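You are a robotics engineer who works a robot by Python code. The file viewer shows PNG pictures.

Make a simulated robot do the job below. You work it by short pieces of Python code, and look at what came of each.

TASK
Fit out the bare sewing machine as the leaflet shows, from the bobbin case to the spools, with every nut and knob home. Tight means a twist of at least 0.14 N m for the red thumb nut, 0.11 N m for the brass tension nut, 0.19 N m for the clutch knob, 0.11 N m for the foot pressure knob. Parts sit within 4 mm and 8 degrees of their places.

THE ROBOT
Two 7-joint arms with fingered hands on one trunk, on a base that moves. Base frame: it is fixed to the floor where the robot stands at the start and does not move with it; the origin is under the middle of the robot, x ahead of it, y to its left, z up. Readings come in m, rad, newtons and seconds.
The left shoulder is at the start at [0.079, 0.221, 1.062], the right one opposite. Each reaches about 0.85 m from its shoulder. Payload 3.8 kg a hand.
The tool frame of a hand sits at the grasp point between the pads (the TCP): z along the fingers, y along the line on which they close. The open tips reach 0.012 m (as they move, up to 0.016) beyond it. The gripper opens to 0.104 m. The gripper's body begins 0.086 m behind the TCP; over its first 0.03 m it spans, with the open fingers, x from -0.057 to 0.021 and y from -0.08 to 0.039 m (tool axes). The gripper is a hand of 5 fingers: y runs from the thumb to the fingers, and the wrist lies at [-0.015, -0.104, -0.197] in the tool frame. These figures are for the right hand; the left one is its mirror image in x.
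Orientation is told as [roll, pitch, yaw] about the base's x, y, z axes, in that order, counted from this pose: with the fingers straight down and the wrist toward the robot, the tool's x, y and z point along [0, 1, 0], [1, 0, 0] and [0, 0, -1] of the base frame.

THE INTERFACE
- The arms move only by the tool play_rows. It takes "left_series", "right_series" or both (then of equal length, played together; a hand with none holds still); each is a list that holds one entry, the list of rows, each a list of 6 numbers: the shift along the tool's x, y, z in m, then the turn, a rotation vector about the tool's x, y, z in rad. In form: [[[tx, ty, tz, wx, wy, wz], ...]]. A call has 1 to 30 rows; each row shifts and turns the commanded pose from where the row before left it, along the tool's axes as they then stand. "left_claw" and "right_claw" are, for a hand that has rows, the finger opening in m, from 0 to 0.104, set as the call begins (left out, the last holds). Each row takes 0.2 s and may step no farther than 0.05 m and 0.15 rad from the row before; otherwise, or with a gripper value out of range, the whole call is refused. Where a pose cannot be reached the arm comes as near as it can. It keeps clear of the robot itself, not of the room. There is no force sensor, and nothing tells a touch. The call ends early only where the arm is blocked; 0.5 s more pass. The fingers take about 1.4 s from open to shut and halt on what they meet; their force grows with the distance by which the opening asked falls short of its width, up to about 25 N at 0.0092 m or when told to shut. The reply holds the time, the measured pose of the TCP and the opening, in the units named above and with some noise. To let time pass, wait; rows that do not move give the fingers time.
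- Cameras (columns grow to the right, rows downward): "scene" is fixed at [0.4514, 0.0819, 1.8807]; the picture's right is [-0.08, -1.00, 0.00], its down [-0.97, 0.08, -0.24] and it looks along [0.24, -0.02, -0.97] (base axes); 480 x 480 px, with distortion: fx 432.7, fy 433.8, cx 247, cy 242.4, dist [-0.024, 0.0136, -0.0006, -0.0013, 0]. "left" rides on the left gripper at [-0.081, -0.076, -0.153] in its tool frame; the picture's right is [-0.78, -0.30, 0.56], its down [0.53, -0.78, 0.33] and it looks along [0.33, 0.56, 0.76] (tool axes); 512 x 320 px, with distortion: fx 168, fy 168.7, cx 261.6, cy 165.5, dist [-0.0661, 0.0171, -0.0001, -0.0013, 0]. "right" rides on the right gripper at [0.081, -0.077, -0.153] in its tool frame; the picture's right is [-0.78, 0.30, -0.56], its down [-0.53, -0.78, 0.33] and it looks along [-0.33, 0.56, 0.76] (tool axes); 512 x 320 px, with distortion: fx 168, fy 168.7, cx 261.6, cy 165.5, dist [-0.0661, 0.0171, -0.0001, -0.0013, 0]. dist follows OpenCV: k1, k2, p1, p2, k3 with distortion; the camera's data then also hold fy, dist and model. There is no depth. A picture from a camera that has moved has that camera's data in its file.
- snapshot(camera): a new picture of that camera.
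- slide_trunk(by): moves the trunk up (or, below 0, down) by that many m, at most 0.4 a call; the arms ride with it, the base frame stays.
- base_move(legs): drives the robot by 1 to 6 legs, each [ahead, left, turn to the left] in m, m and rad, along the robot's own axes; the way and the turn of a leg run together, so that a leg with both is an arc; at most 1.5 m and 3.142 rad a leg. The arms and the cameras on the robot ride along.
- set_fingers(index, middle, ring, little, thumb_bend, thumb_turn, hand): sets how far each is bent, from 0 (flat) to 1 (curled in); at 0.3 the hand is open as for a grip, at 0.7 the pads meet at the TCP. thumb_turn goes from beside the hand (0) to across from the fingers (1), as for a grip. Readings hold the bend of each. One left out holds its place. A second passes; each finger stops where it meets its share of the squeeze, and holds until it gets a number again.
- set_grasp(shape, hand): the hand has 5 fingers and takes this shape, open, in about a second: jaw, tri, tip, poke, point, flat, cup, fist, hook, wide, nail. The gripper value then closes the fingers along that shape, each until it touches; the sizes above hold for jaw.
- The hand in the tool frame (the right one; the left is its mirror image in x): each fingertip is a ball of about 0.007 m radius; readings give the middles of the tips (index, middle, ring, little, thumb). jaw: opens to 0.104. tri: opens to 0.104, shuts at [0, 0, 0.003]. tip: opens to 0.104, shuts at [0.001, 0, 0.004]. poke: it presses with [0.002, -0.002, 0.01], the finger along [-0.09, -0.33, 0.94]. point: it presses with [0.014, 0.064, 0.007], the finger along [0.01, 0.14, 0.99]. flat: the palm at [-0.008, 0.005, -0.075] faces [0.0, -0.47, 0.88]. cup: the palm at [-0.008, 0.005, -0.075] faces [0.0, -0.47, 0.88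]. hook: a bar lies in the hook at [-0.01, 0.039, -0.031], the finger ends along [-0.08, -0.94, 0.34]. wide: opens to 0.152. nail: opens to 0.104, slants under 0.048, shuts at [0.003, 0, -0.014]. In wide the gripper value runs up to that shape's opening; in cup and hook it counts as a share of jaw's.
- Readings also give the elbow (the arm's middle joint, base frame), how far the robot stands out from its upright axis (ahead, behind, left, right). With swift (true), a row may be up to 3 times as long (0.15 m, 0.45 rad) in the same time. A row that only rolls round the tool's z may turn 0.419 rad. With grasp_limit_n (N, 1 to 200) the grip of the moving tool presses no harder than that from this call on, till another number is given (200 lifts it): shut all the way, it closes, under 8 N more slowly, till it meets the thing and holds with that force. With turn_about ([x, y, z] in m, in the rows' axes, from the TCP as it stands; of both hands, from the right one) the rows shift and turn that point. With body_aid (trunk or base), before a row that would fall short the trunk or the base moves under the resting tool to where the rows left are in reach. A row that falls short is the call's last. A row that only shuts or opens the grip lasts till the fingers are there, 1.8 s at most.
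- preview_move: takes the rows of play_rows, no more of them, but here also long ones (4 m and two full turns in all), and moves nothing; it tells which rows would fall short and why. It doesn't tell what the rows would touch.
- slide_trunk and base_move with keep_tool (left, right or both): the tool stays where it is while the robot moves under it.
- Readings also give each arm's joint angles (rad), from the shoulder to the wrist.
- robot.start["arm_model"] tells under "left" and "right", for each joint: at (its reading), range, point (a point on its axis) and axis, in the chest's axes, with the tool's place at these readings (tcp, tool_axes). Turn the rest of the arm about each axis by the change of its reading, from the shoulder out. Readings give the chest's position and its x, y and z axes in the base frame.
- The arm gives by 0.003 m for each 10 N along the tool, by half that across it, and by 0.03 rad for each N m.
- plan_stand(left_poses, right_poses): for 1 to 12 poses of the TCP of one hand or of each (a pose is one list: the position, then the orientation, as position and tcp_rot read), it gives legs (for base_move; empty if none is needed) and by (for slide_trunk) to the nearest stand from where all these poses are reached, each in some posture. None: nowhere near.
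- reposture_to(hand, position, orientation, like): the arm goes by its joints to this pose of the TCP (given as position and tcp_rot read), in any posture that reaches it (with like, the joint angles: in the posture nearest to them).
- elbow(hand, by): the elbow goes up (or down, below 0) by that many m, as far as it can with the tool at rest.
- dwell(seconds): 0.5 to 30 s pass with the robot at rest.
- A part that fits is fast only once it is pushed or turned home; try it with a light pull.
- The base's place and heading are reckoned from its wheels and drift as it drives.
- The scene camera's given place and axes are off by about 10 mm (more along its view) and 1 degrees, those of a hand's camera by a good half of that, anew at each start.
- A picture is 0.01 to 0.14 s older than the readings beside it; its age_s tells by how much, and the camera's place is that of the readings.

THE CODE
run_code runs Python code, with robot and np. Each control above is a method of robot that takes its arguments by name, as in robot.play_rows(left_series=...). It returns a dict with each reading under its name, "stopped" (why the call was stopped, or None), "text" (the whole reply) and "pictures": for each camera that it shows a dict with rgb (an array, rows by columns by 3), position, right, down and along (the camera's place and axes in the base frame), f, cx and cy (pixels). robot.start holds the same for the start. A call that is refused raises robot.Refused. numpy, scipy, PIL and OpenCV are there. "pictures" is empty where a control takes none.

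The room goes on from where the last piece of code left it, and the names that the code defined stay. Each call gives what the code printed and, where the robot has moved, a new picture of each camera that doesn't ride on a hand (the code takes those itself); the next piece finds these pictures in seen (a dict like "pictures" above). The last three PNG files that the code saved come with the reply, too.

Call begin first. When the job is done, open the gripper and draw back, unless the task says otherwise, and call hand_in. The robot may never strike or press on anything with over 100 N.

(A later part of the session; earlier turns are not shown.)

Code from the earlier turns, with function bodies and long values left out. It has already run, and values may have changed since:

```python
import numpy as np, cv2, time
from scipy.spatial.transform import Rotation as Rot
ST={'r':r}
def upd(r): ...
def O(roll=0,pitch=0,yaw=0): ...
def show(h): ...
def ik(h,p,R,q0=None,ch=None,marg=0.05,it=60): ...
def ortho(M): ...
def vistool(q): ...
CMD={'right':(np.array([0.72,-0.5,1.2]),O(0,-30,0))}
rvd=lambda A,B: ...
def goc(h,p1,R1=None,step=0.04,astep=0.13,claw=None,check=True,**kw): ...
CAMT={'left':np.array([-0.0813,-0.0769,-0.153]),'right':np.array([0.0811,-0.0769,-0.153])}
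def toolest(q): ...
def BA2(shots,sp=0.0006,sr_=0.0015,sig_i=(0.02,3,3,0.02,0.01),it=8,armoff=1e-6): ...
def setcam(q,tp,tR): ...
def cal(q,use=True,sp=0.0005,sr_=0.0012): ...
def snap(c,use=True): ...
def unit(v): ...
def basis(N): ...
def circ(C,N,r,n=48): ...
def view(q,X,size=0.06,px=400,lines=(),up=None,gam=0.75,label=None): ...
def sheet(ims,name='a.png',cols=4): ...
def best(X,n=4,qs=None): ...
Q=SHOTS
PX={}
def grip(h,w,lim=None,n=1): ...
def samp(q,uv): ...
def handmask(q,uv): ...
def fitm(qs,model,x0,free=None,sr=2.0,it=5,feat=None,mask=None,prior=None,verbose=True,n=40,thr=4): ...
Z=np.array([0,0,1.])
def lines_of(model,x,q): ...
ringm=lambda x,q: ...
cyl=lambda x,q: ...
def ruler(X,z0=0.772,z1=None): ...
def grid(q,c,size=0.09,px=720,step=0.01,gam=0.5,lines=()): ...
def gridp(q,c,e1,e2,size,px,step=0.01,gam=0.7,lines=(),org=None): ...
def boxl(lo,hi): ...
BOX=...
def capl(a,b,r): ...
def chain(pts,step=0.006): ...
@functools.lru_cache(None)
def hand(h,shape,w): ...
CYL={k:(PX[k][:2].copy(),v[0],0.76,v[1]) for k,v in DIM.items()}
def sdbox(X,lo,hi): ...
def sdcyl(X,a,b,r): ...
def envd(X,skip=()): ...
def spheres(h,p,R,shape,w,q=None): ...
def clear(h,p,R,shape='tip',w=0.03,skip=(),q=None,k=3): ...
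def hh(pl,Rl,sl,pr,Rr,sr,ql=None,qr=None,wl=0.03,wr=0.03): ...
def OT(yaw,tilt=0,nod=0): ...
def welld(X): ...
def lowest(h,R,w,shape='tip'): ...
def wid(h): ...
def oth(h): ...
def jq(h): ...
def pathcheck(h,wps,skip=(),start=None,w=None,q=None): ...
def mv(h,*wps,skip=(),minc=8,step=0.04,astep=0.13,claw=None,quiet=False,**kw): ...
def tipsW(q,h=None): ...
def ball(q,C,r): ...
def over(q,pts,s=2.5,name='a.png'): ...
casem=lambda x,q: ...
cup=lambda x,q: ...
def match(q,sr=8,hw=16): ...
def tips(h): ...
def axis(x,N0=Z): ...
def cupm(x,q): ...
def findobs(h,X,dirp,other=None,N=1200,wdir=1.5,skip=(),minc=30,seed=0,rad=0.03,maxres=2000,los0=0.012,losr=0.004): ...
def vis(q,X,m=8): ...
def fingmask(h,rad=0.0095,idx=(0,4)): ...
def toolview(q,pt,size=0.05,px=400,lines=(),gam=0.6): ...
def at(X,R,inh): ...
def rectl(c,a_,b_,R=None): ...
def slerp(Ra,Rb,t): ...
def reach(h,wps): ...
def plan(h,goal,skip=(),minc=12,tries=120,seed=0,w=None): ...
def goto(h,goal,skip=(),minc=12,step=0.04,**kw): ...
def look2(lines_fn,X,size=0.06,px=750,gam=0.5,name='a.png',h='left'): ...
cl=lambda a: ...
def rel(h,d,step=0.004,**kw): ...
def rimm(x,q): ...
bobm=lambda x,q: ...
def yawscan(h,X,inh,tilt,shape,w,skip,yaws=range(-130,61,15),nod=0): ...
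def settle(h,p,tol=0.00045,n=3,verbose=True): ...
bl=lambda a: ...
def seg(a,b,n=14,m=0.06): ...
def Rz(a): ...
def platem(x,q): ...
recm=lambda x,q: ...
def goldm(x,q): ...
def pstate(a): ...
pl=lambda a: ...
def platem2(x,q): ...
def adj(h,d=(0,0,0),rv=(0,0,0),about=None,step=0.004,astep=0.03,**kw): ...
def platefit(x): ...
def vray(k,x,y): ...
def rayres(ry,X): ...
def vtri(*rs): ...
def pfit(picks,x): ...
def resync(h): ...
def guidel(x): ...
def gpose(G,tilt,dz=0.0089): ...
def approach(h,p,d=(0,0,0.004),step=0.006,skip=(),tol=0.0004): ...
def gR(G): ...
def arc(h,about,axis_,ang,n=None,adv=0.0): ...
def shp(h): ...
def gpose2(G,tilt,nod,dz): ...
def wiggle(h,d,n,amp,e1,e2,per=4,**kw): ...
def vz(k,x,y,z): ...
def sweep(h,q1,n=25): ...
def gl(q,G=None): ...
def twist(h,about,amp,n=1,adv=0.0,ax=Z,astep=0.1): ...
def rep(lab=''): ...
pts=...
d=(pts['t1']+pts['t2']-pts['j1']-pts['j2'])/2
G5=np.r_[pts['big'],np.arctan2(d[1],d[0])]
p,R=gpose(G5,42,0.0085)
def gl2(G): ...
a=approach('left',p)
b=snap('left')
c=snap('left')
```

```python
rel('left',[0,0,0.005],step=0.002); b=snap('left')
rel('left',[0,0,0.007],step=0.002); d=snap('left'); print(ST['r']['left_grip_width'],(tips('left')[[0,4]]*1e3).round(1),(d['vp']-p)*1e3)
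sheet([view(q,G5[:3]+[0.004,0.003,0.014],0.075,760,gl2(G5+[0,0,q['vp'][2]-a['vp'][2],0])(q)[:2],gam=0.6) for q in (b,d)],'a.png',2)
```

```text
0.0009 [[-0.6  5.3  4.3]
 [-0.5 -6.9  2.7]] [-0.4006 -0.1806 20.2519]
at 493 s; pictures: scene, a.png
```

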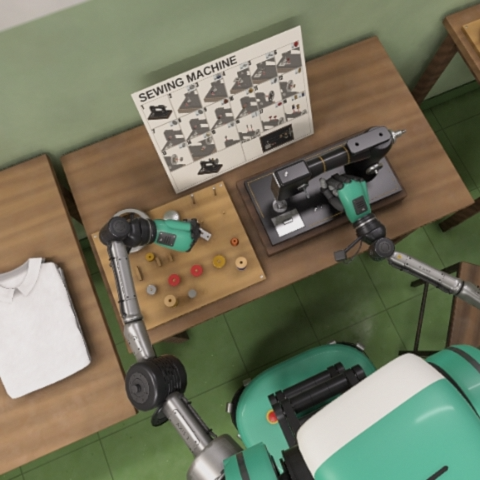

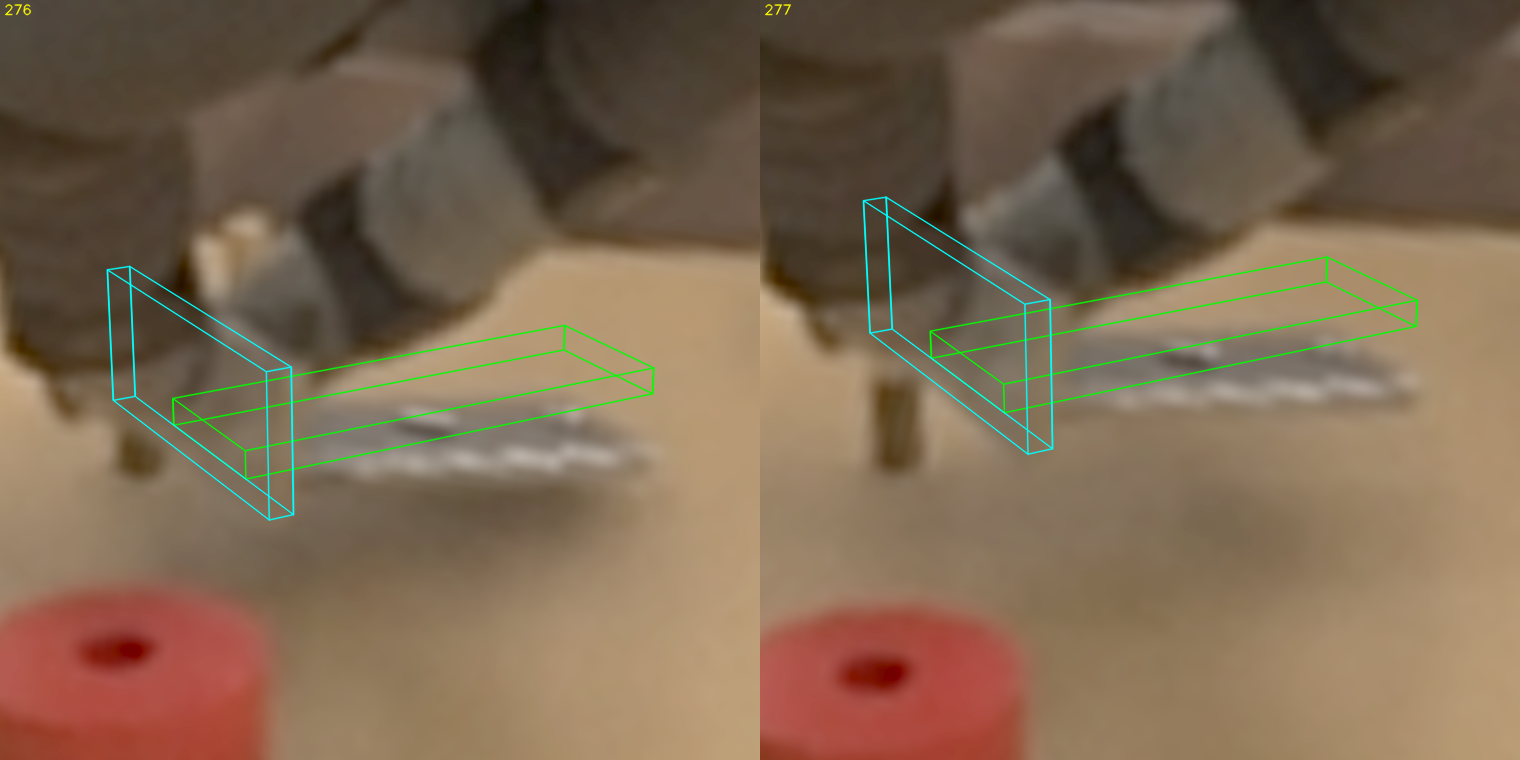

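```python
piv=G5[:3]+Rz(G5[3])@[-0.025,0,0.0085]+[0,0,d['vp'][2]-a['vp'][2]-0.0008]
def gfrom(piv,hd,ro,pi):
    R=Rz(hd)@Rot.from_rotvec([ro,pi,0]).as_matrix(); return np.r_[piv+R@[0.025,0,-0.0085],hd,ro,pi]
Gh=gfrom(piv,G5[3],0,np.radians(9.5))
sheet([view(d,G5[:3]+[0.004,0.003,0.014],0.075,760,l,gam=0.6) for l in ((),guidel(Gh))],'a.png',2)
def inhand(q,P,Rp): return q['vR'].T@(P-q['vp']),q['vR'].T@Rp
def handfor(P,Rp,inh): R=Rp@inh[1].T; return P-R@inh[0],R
IG=inhand(d,Gh[:3],gR(Gh))
GM=np.r_[0.701,-0.3685,0.8165+0.003,np.radians(-90.5),0,0]
CYL.pop('guide',None)
for dz in (0,0.016,0.03):
    p_,R_=handfor(GM[:3]+[0,0,dz],gR(GM),IG); q,e=ik('left',p_,R_,jq('left')); print(p_,e.round(4),clear('left',p_,R_,'tip',0.003,('bed',),q,k=4),hh(p_,R_,'tip',*CMD['right'],'fist',q,jq('right')))
```

```text
[ 0.6988 -0.3443  0.8317] 0.0 [(22.4, 'tstud', 'palm'), (23.2, 'plinth', 'thumb'), (28.2, 'head', 'little'), (33.1, 'tbase', 'little')] (np.float64(16.2), 'index', 'thumb')
[ 0.6988 -0.3443  0.8477] 0.0 [(10.1, 'tstud', 'little'), (27.0, 'tbase', 'little'), (28.2, 'head', 'little'), (39.2, 'plinth', 'thumb')] (np.float64(19.2), 'index', 'thumb')
[ 0.6988 -0.3443  0.8617] 0.0 [(-0.6, 'tstud', 'little'), (26.2, 'tbase', 'little'), (28.2, 'head', 'little'), (34.4, 'arm', 'little')] (np.float64(19.7), 'index', 'palm')
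at 493 s; pictures: a.png
```

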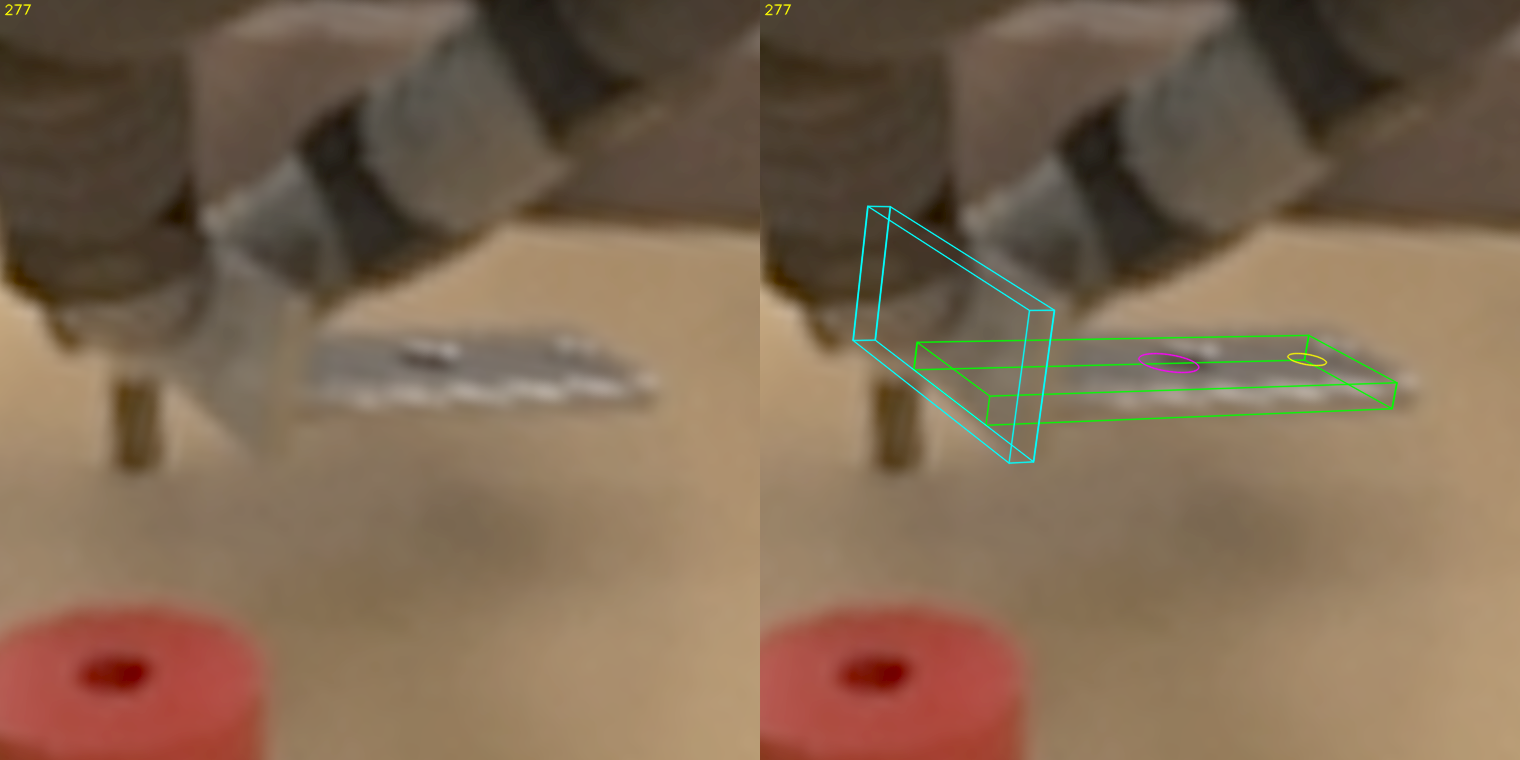

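```python
Gh[:3]+=Rz(Gh[3])@[0.0016,0,0.0004]; IG=inhand(d,Gh[:3],gR(Gh))
PL=[handfor(GM[:3]+o,gR(GM),IG) for o in ([0,0,0],[0,0,0.016],[-0.04,0,0.02])]
oth_=[(*P,'tip',0.016,ik('left',*P,jq('left'))[0]) for P in PL]
Xs=np.array([0.701,-0.375,0.826])
OB=[findobs('right',Xs,dd,other=oth_,skip=('bed',),minc=15,wdir=1.5,N=900,los0=0.02) for dd in ([-0.5,-0.8,0.35],[-0.8,-0.5,0.3],[-0.2,-0.8,0.6])]
print(PL[1][0]+PL[1][1]@CAMT['left']-Xs)
```

```text
obs [ 0.7279 -0.6061  0.8347] [ -3. -31.  19.] D 0.257 dir [-0.53 -0.76  0.37] uv [71. 51.]
obs [ 0.6793 -0.5578  0.8291] [-10. -35.  -3.] D 0.187 dir [-0.85 -0.38  0.38] uv [85. 63.]
obs [ 0.6977 -0.5926  0.8209] [7. 9. 6.] D 0.240 dir [-0.26 -0.67  0.69] uv [72. 62.]
[-0.1642  0.1196  0.0662]
at 493 s; pictures: none, as the robot has not moved
```

```python
goto('right',OB[1]); show('right')
pL,RL=CMD['left']
w0=handfor(GM[:3]+[-0.045,0,0.020],gR(GM),IG)
mv('left',(pL+[0,0,0.06],RL),(np.array([0.69,-0.17,0.875]),w0[1]),(w0[0]+[0,0.06,0.012],w0[1]),w0,step=0.025,astep=0.07)
def gw(q,IG_=None):
    I=IG if IG_ is None else IG_; P=q['vp']+q['vR']@I[0]; R=q['vR']@I[1]; hd=np.arctan2(R[1,0],R[0,0]); rv=Rot.from_matrix(Rz(hd).T@R).as_rotvec(); return np.r_[P,hd,rv[:2]]
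studl=[seg([0.701,-0.3685,0.8165],[0.701,-0.3685,0.8305],m=0),seg([0.7009,-0.3852,0.8165],[0.7009,-0.3852,0.8195],m=0)]
a,c=look2(lambda q:guidel(gw(q))+studl,GM[:3]+[-0.025,0,0.015],0.1)
print(gw(a))
```

```text
mv right (15.5, 'pillar', 'fing') (307.6, 'cam', 'little')
right p [ 0.6802 -0.5569  0.8282] rpy [ -9.5 -35.2  -2.9] w 0.096 q [ 0.23  1.59 -0.44  2.26 -0.2  -0.87  1.65] t 494.9
mv left (23.6, 'bed', 'thumb') (61.8, 'index', 'cam')
nm 18 32 vp-cmd [ 0.9658 -1.4648  0.3547] w 0.0 [-0.6  5.3  4.3 -0.1 -8.1  2.6]
[ 0.6568 -0.37    0.8399 -1.5844 -0.0022 -0.0018]
at 500 s; pictures: scene, a.png
```

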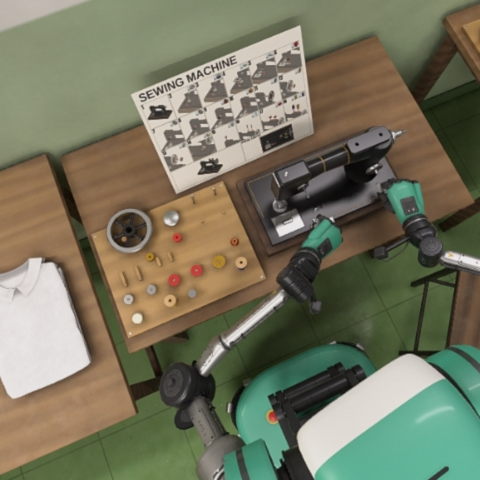

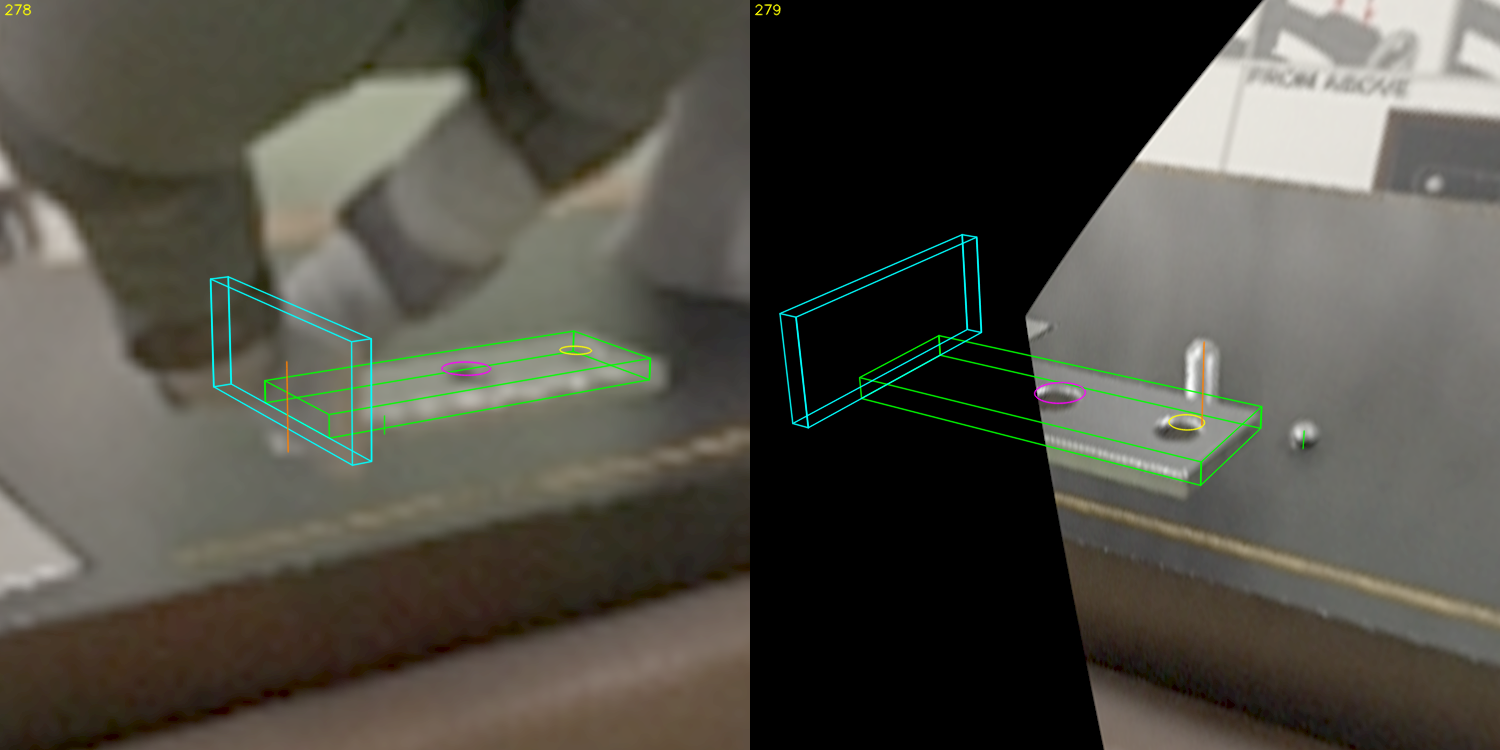

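```python
w1=handfor(GM[:3]+[0,0,0.0175],gR(GM),IG)
mv('left',w1,step=0.01,skip=('bed',),minc=6)
settle('left',w1[0])
a,c=look2(lambda q:guidel(gw(q))+studl,GM[:3]+[0,0,0.012],0.06,gam=0.6)
print(gw(a))
sheet([view(q,GM[:3]+[0,0,0.012],0.06,750,gam=0.6) for q in(a,c)],'b.png',2)
```

```text
mv left (9.2, 'tstud', 'little') (69.4, 'index', 'cam')
settle err mm [ 0.33 -0.71 -0.09] nm 19 it 3
nm 19 31 vp-cmd [ 1.3267 -0.0908  0.3704] w 0.0008 [-0.6  5.3  4.3 -0.1 -8.1  2.6]
[ 0.7005 -0.3678  0.8372 -1.5843 -0.0016 -0.0031]
at 503 s; pictures: scene, a.png, b.png
```

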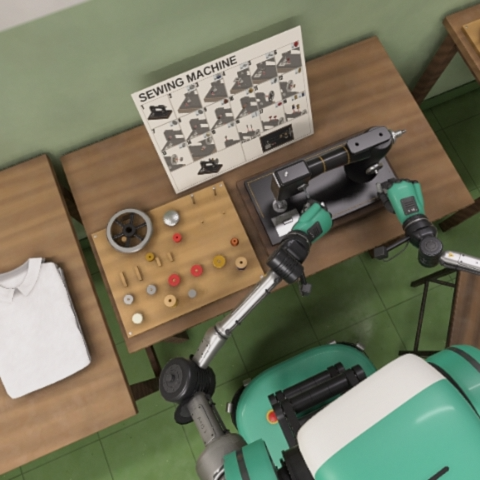

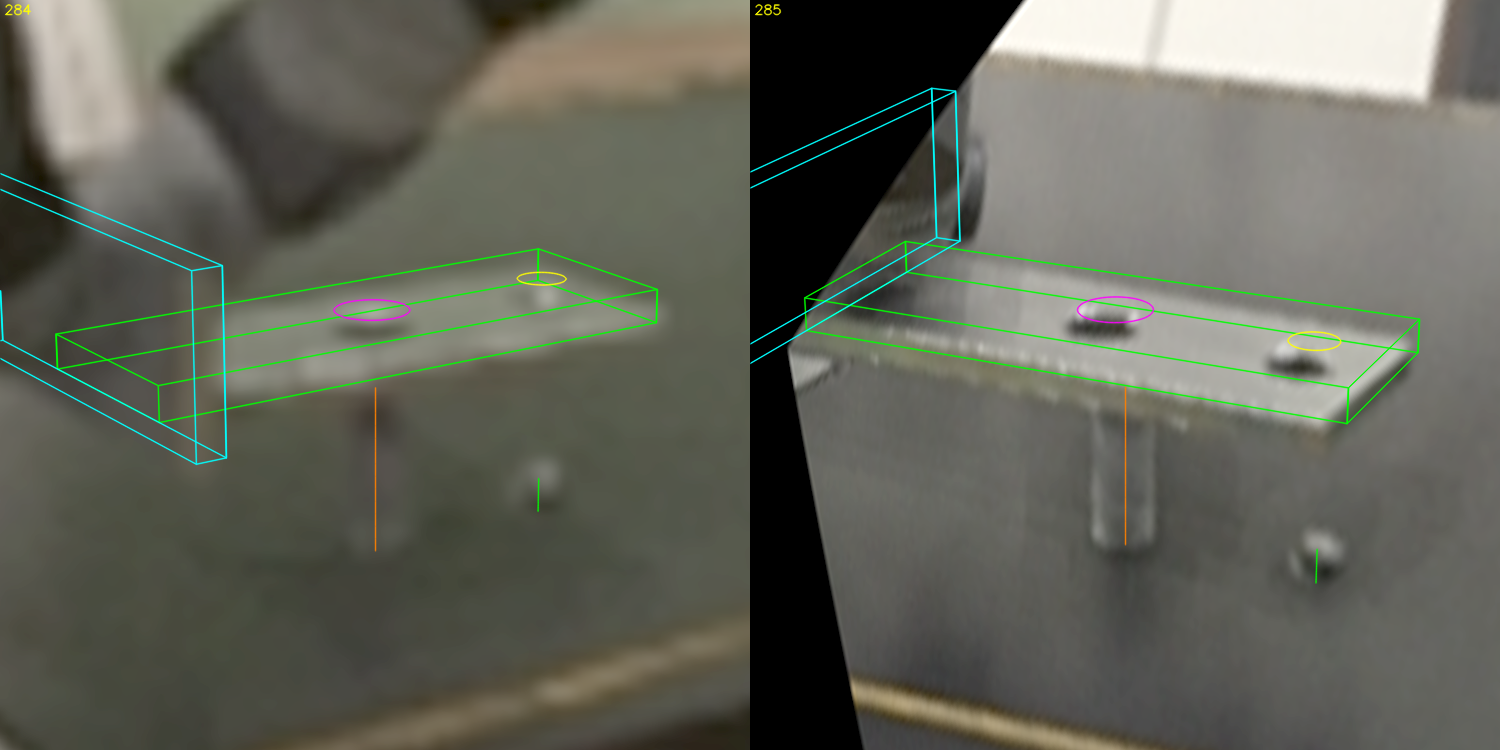

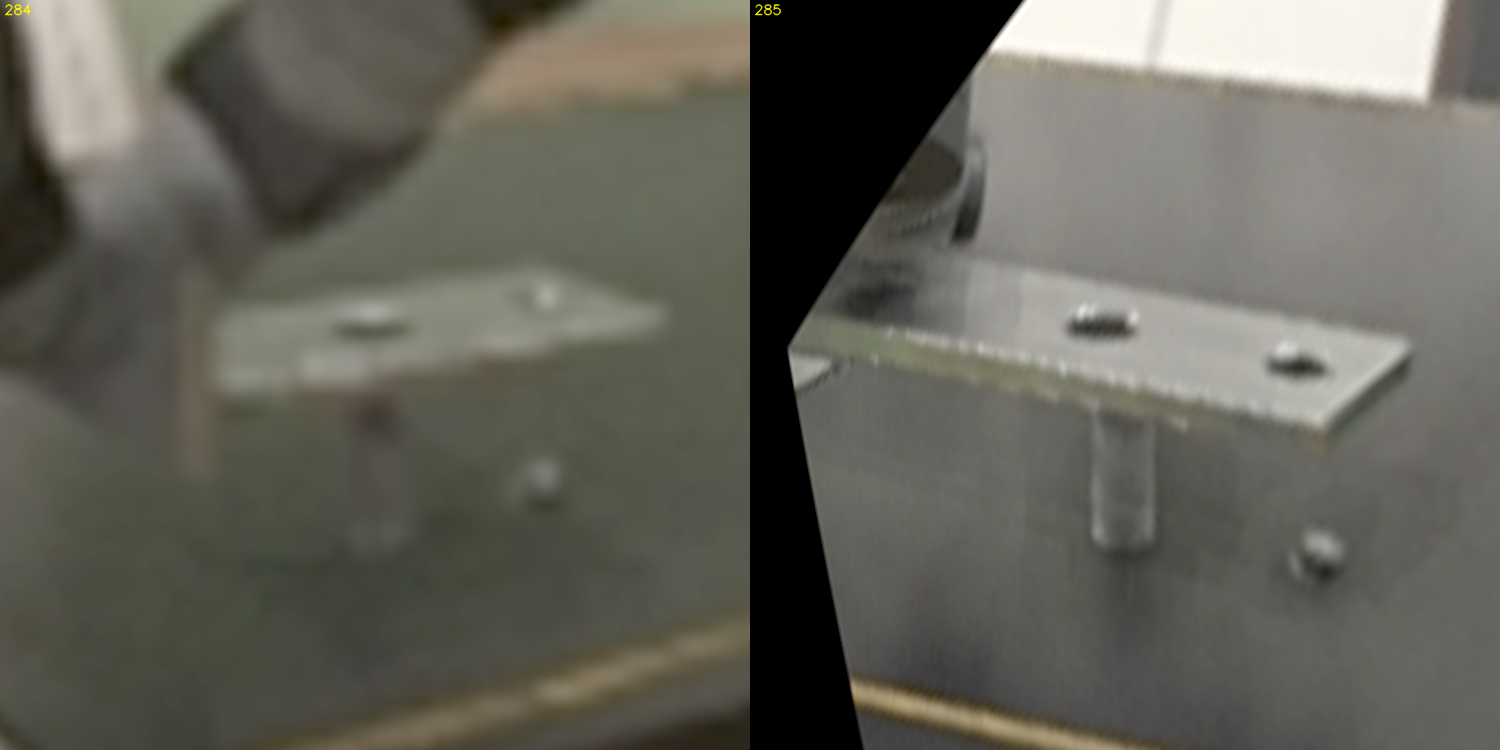

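```python
def T2(l,r,kl=-2,kr=-1): 
    return vtri(vray(kl,*l),vray(kr,*r))
res={}
for nm,(l,r) in dict(big=((371,321),(353,321)),sm=((537,296),(548,360)),tf=((667,313),(572,428)),tb=((540,265),(661,343)),stud=((379,545),(374,540)),pin=((541,468),(570,543))).items():
    res[nm]=T2(l,r); print(nm,res[nm])
```

```text
big (array([ 0.6997, -0.3672,  0.8364]), array([0.0776, 0.0776]))
sm (array([ 0.6995, -0.3837,  0.8359]), array([0.13, 0.13]))
tf (array([ 0.6896, -0.3893,  0.8355]), array([0.5161, 0.5161]))
tb (array([ 0.7074, -0.3902,  0.8357]), array([0.2584, 0.2584]))
stud (array([ 0.7006, -0.3686,  0.8171]), array([0.0085, 0.0085]))
pin (array([ 0.7009, -0.3855,  0.8202]), array([0.1218, 0.1218]))
at 503 s; pictures: none, as the robot has not moved
```

```python
Gm=np.r_[res['big'][0],np.radians(-91.7),0,np.radians(2)]
IG=inhand(a,Gm[:3],gR(Gm))
GM=np.r_[0.7007,-0.3686,0.8165+0.003,np.radians(-90.2),0,0]
w1=handfor(GM[:3]+[0,0,0.0165],gR(GM),IG)
dR=w1[1]@a['vR'].T
adj('left',w1[0]-a['vp'],Rot.from_matrix(dR).as_rotvec(),step=0.002,astep=0.02)
a=settle('left',w1[0],tol=0.0003)
rel('left',[0,0,-0.0018],step=0.002)
a,c=look2(lambda q:guidel(gw(q))[2:]+studl,GM[:3]+[0,0,0.012],0.05,gam=0.6); print(gw(a))
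```

```text
settle err mm [0.22 0.14 0.06] nm 23 it 3
nm 23 31 vp-cmd [ 0.6114 -0.4586  0.3834] w 0.0007 [-0.6  5.3  4.3 -0.1 -8.1  2.6]
[ 0.7003 -0.3686  0.834  -1.572   0.0028 -0.0016]
at 506 s; pictures: scene, a.png
```

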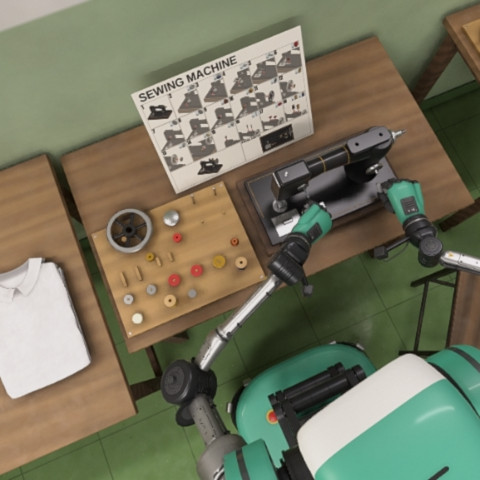

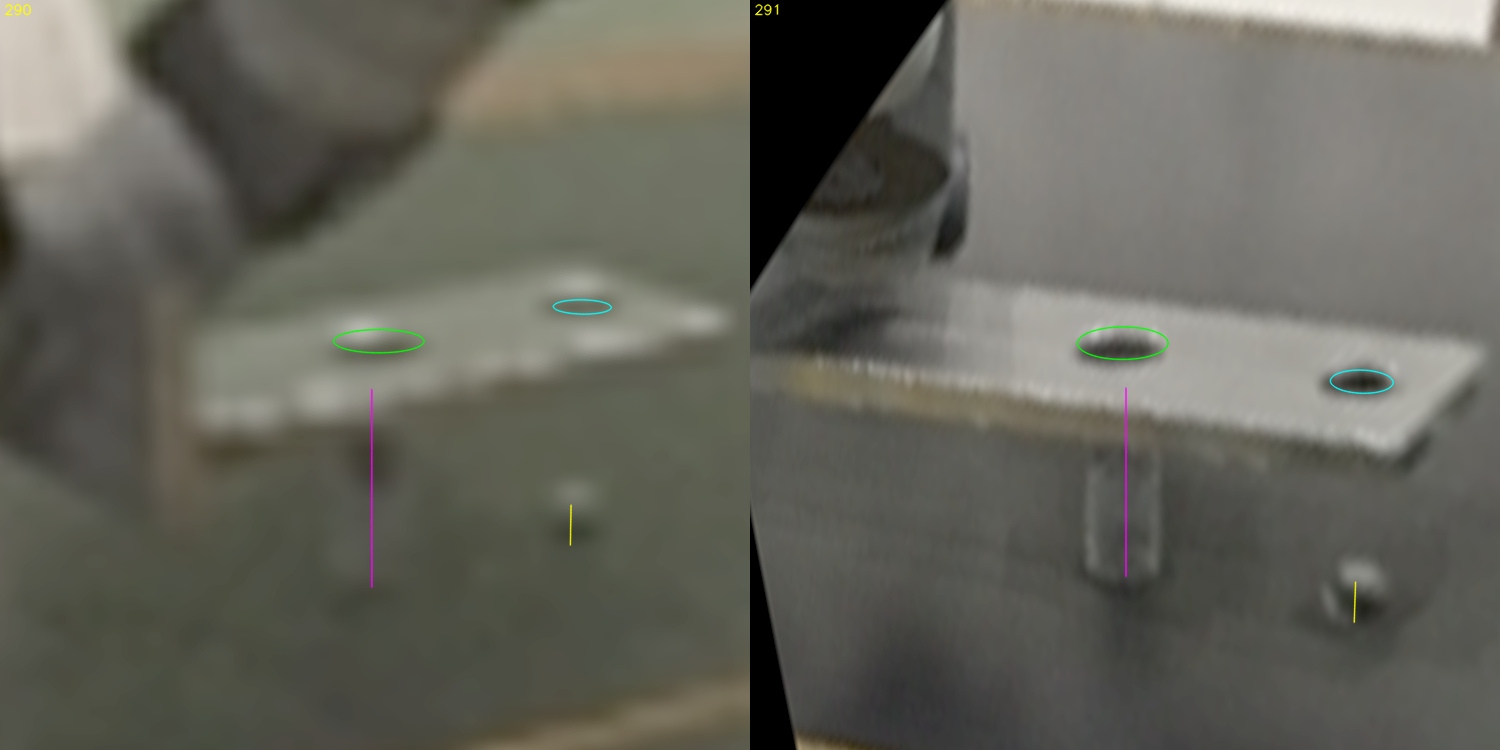

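```python
rel('left',[0.0002,0,-0.003],step=0.001); rel('left',[0,0,-0.003],step=0.001)
a,c=look2(lambda q:guidel(gw(q))[2:]+studl,GM[:3]+[0,0,0.010],0.06,gam=0.6); print(gw(a))
```

```text
nm 24 32 vp-cmd [ 0.9363  0.1863 -0.0345] w 0.0007 [-0.6  5.3  4.3 -0.1 -8.1  2.6]
[ 0.7008 -0.368   0.8276 -1.5723  0.0024 -0.0021]
at 508 s; pictures: scene, a.png
```

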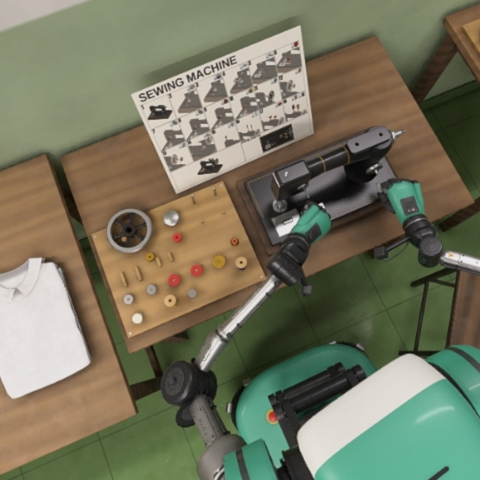

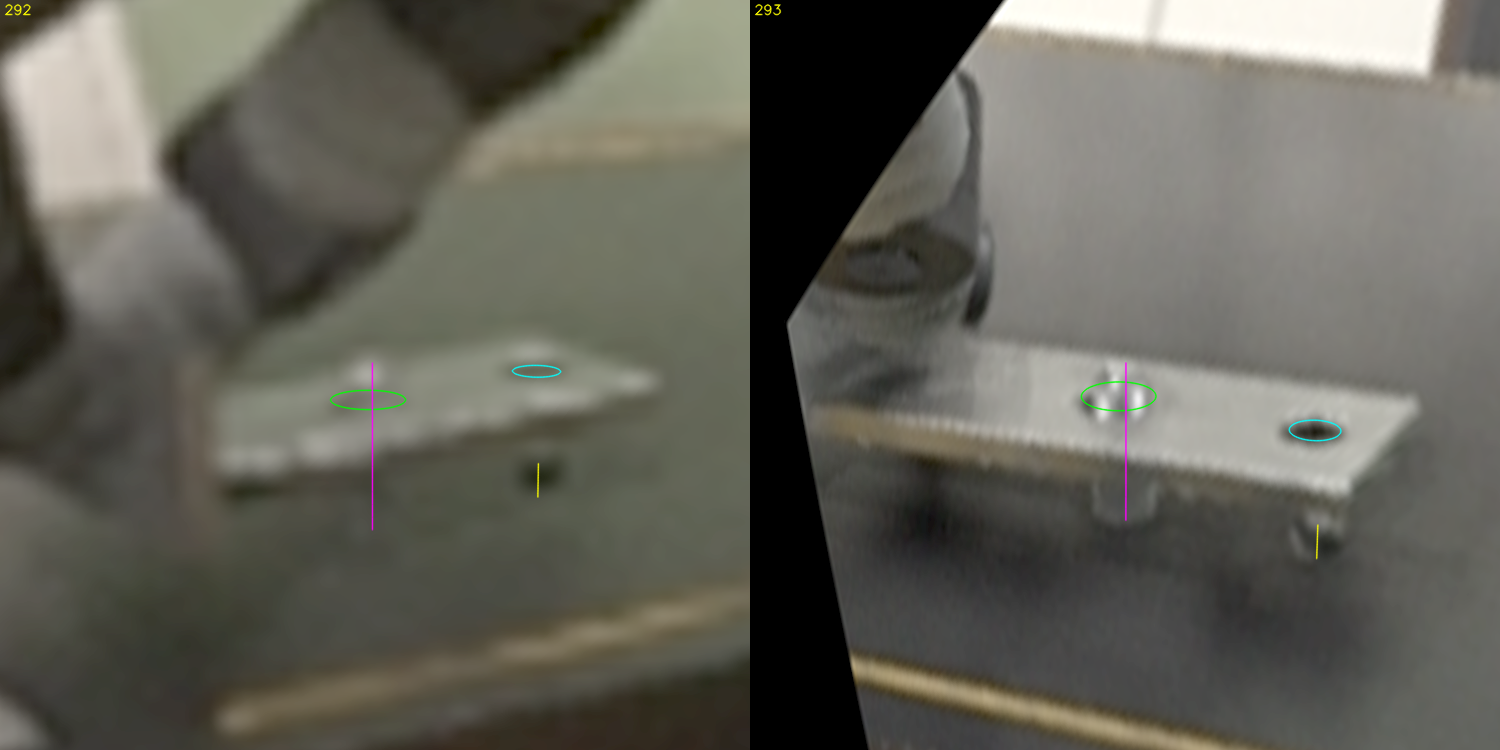

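```python
rel('left',[0,-0.0002,-0.0045],step=0.001); rel('left',[0,0,-0.0036],step=0.001)
a,c=look2(lambda q:guidel(gw(q))[2:]+studl,GM[:3]+[0,0,0.006],0.06,gam=0.6); print(gw(a))
```

```text
nm 23 32 vp-cmd [ 0.8322 -0.7671  0.6403] w 0.0021 [-0.6  5.3  4.3  1.  -8.1  2.4]
[ 0.7007 -0.3691  0.8201 -1.5724  0.0042 -0.0018]
at 510 s; pictures: scene, a.png
```

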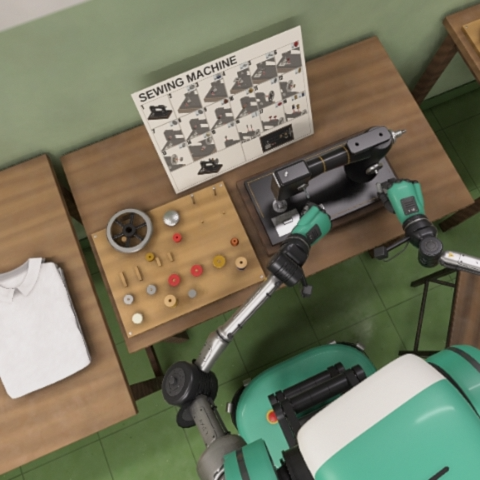

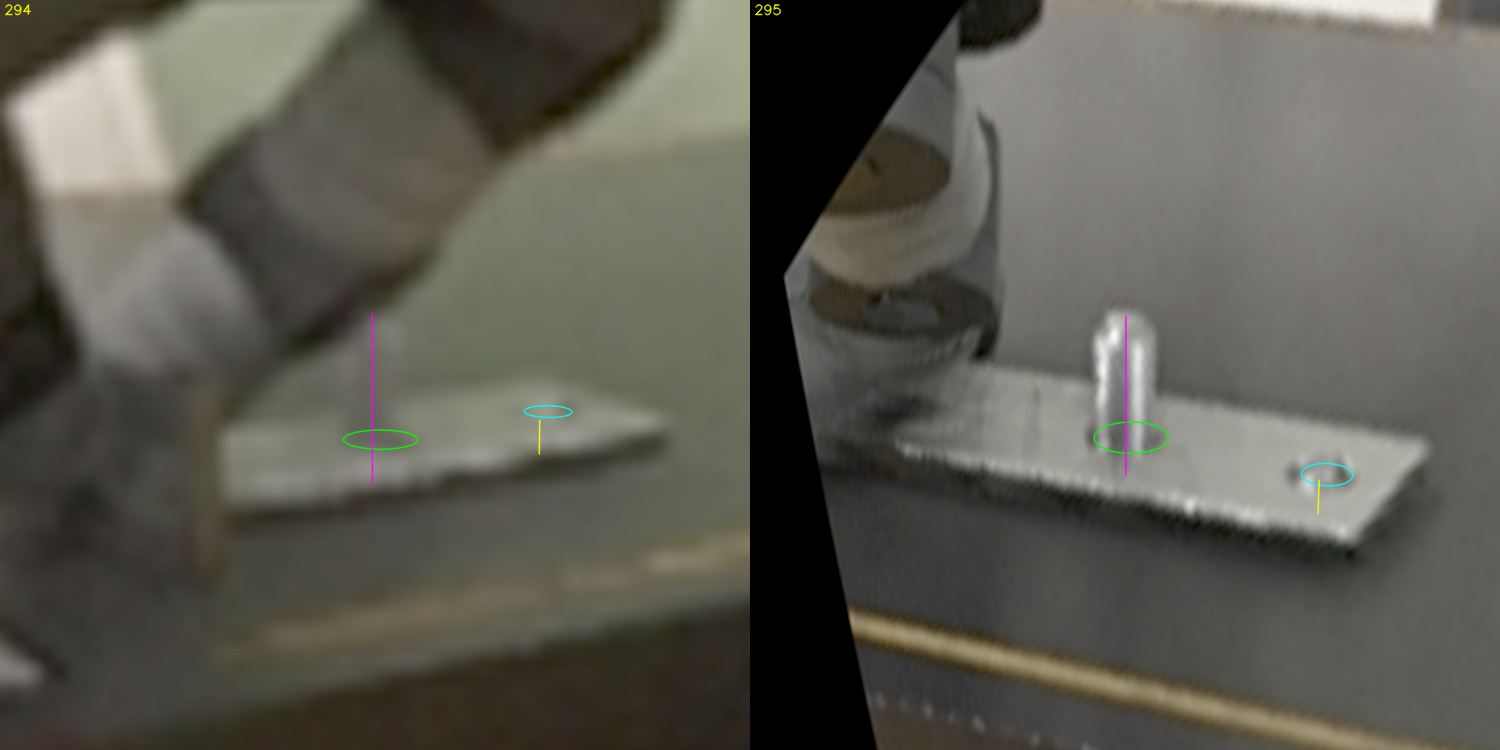

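```python
rel('left',[0,0.0004,-0.0006],step=0.001)
grip('left',0.008,n=3)
rel('left',[-0.003,0,0.014],step=0.004)
mv('left',(CMD['left'][0]+[-0.05,0.01,0.01],None),step=0.02)
a,c=look2(lambda q:guidel(GM)+studl,GM[:3]+[0,0,0.006],0.075,gam=0.6)
sheet([view(q,GM[:3]+[0,0,0.006],0.075,750,gam=0.6) for q in(a,c)],'b.png',2)
```

```text
mv left (17.7, 'bed', 'thumb') (65.9, 'index', 'cam')
nm 27 31 vp-cmd [ 1.0919 -1.1276 -0.4524] w 0.0093 [ -0.5  10.9   3.7   0.5 -12.    2.9]
at 515 s; pictures: scene, a.png, b.png
```

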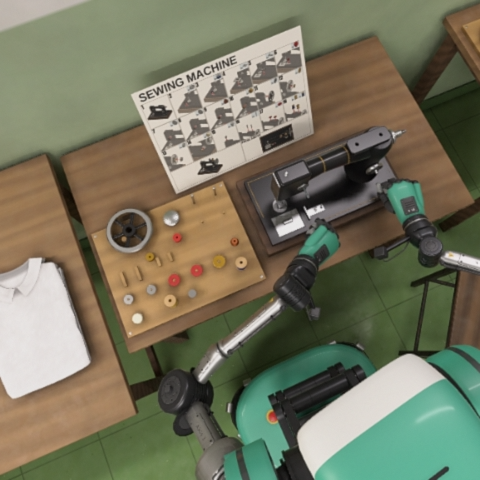

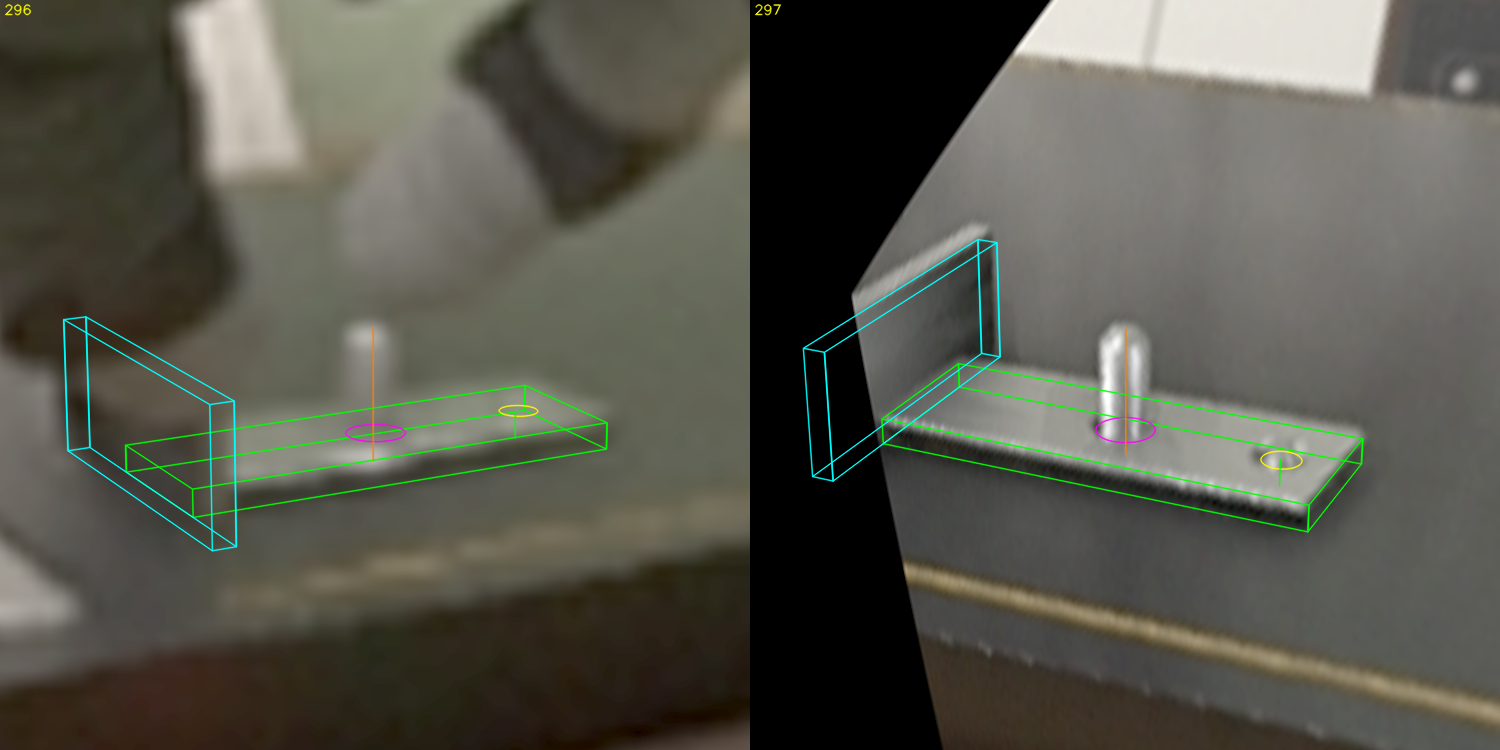

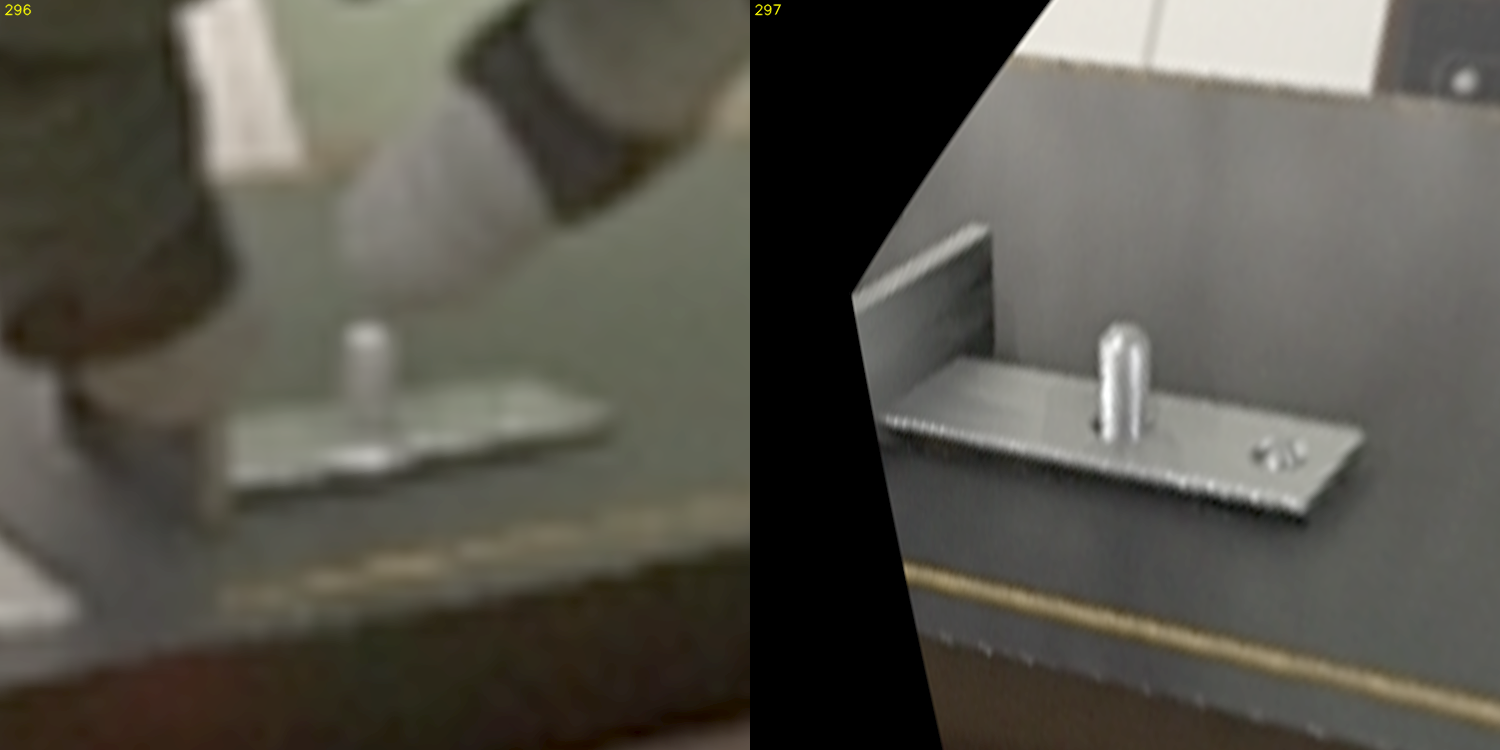

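```python
BOX['fence']=([0.683,-0.345,0.816],[0.7185,-0.342,0.8318]); BOX['gbody']=([0.692,-0.392,0.816],[0.709,-0.343,0.820])
NX=np.array([0.7007,-0.3686,0.835]); INT=np.array([0,-0.001,0.0035])
for h,sg in (('left',1),('right',-1)):
  for t in (30,40,50,60,-20,-35):
    out=[]
    for y in range(-180,180,15):
        R=OT(y,sg*t); p=at(NX,R,INT); c=min(clear(h,p+[0,0,dz],R,'tip',0.026,k=1)[0] for dz in (0,0.008))
        if c[0]>-3:
            q,e=ik(h,p,R,[1.0,0.6,-0.6,1.8,0.8*sg,-1.0,0.3*sg]); out.append('%d:%.0f%s%s'%(y,c[0],c[1][:3],'' if e<1e-3 else '!'))
    print(h,t,' '.join(out))
```

```text
@functools.lru_cache(None)
left 30 -120:-0fen -105:-2fen -90:-2fen -75:-2fen -60:-0fen -45:3fen -30:7fen -15:4hea! 0:-0hea! 15:2arm!
left 40 -135:1fen -120:-0fen -105:-2fen -90:-2fen -75:-2fen -60:-0fen -45:3fen -30:7fen -15:9arm! 0:3arm! 15:-1arm!
left 50 -150:2fen -135:0fen -120:-1fen -105:-2fen -90:-2fen -75:-2fen -60:-0fen -45:3fen -30:7fen! -15:11gbo! 0:6arm! 15:-2arm!
left 60 -150:0fen -135:-1fen -120:-2fen -105:-2fen -90:-2fen -75:-2fen -60:-0fen -45:3fen -30:7fen! -15:11gbo! 0:11arm! 15:2arm!
left -20 60:-2fen 120:-1fen!
left -35 30:0hea 45:-0fen 60:-2fen 120:-1fen! 135:2fen!
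right 30 120:-1fen
right 40 75:-3fen 120:-2fen 135:2fen
right 50 45:-1fen 60:-2fen 75:-3fen 120:-2fen 135:2fen
right 60 0:-2hea 15:6hea 30:2fen 45:-2fen 60:-3fen 75:-3fen 120:-2fen 135:2fen
right -20 -120:-0fen! -105:-2fen! -90:-2fen -75:-2fen -60:-0fen -45:3fen -30:7fen -15:11gbo 0:9arm 15:3hea
right -35 -150:2hea! -135:1fen! -120:-0fen! -105:-2fen -90:-2fen -75:-2fen -60:-0fen -45:3fen -30:7fen -15:11gbo 0:11gbo 15:8arm 30:0hea
at 515 s; pictures: none, as the robot has not moved
```

```python
def nutm(x,q):
    C=np.array(x[:3]); N=axis(x[7:9]) if len(x)>7 else Z
    return [(circ(C,N,x[3]),'hull',0),(circ(C-N*x[4],N,x[3]),'hull',0),(circ(C-N*x[6],N,x[5]),'hull',0)]
x=np.r_[PX['rednut'],0.011,0.011,0.006,0.018]
qs=[Q[i] for i in (264,268,269,277,241)]+best(PX['rednut'],3)
sheet([view(q,PX['rednut']-[0,0,0.008],0.04,380,[c[0] for c in nutm(x,q)]+[circ(x[:3],Z,0.0025)],gam=0.7) for q in qs],'a.png',4)
```

```text
at 515 s; pictures: a.png
```

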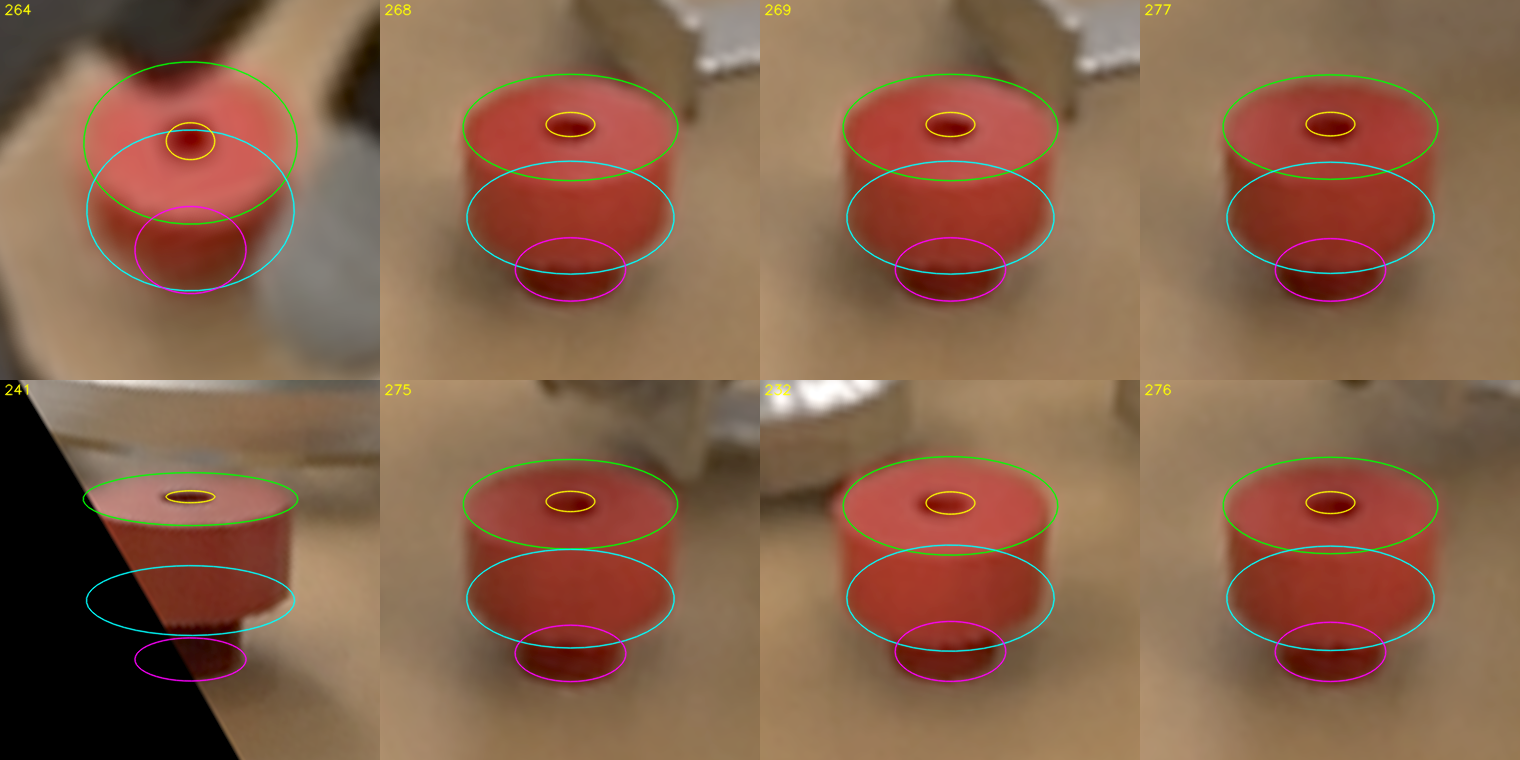

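```python
PX['rednut']=np.array([0.7864,-0.0182,0.792])
PARKL=(np.array([0.60,0.14,0.98]),O(0,-30,0))
goto('left',PARKL); upd(robot.set_grasp(shape='fist',hand='left')); show('left')
Xn=PX['rednut']-[0,0,0.005]
yawscan('right',Xn,INT,35,'tip',0.034,('rednut',),yaws=range(-30,75,15))
for y in (30,15,0,-30,-60,-90,-105):
    R=OT(y,35); p=at(NX+[0,0,0.011],R,INT); q,e=ik('right',p,R); print(y,q.round(2),e.round(4),clear('right',p,R,'tip',0.03,(),q))
```

```text
Traceback (most recent call last):
  File "code139", line 4, in <module>
    goto('left',PARKL); upd(robot.set_grasp(shape='fist',hand='left')); show('left')
    ~~~~^^^^^^^^^^^^^^
  File "code55", line 24, in goto
    wps,lim=plan(h,goal,skip,minc); return mv(h,*wps,skip=skip,minc=lim-0.1,step=step,**kw)
            ~~~~^^^^^^^^^^^^^^^^^^
  File "code55", line 22, in plan
    raise RuntimeError('no path')
RuntimeError: no path
at 515 s; pictures: none, as the robot has not moved
```

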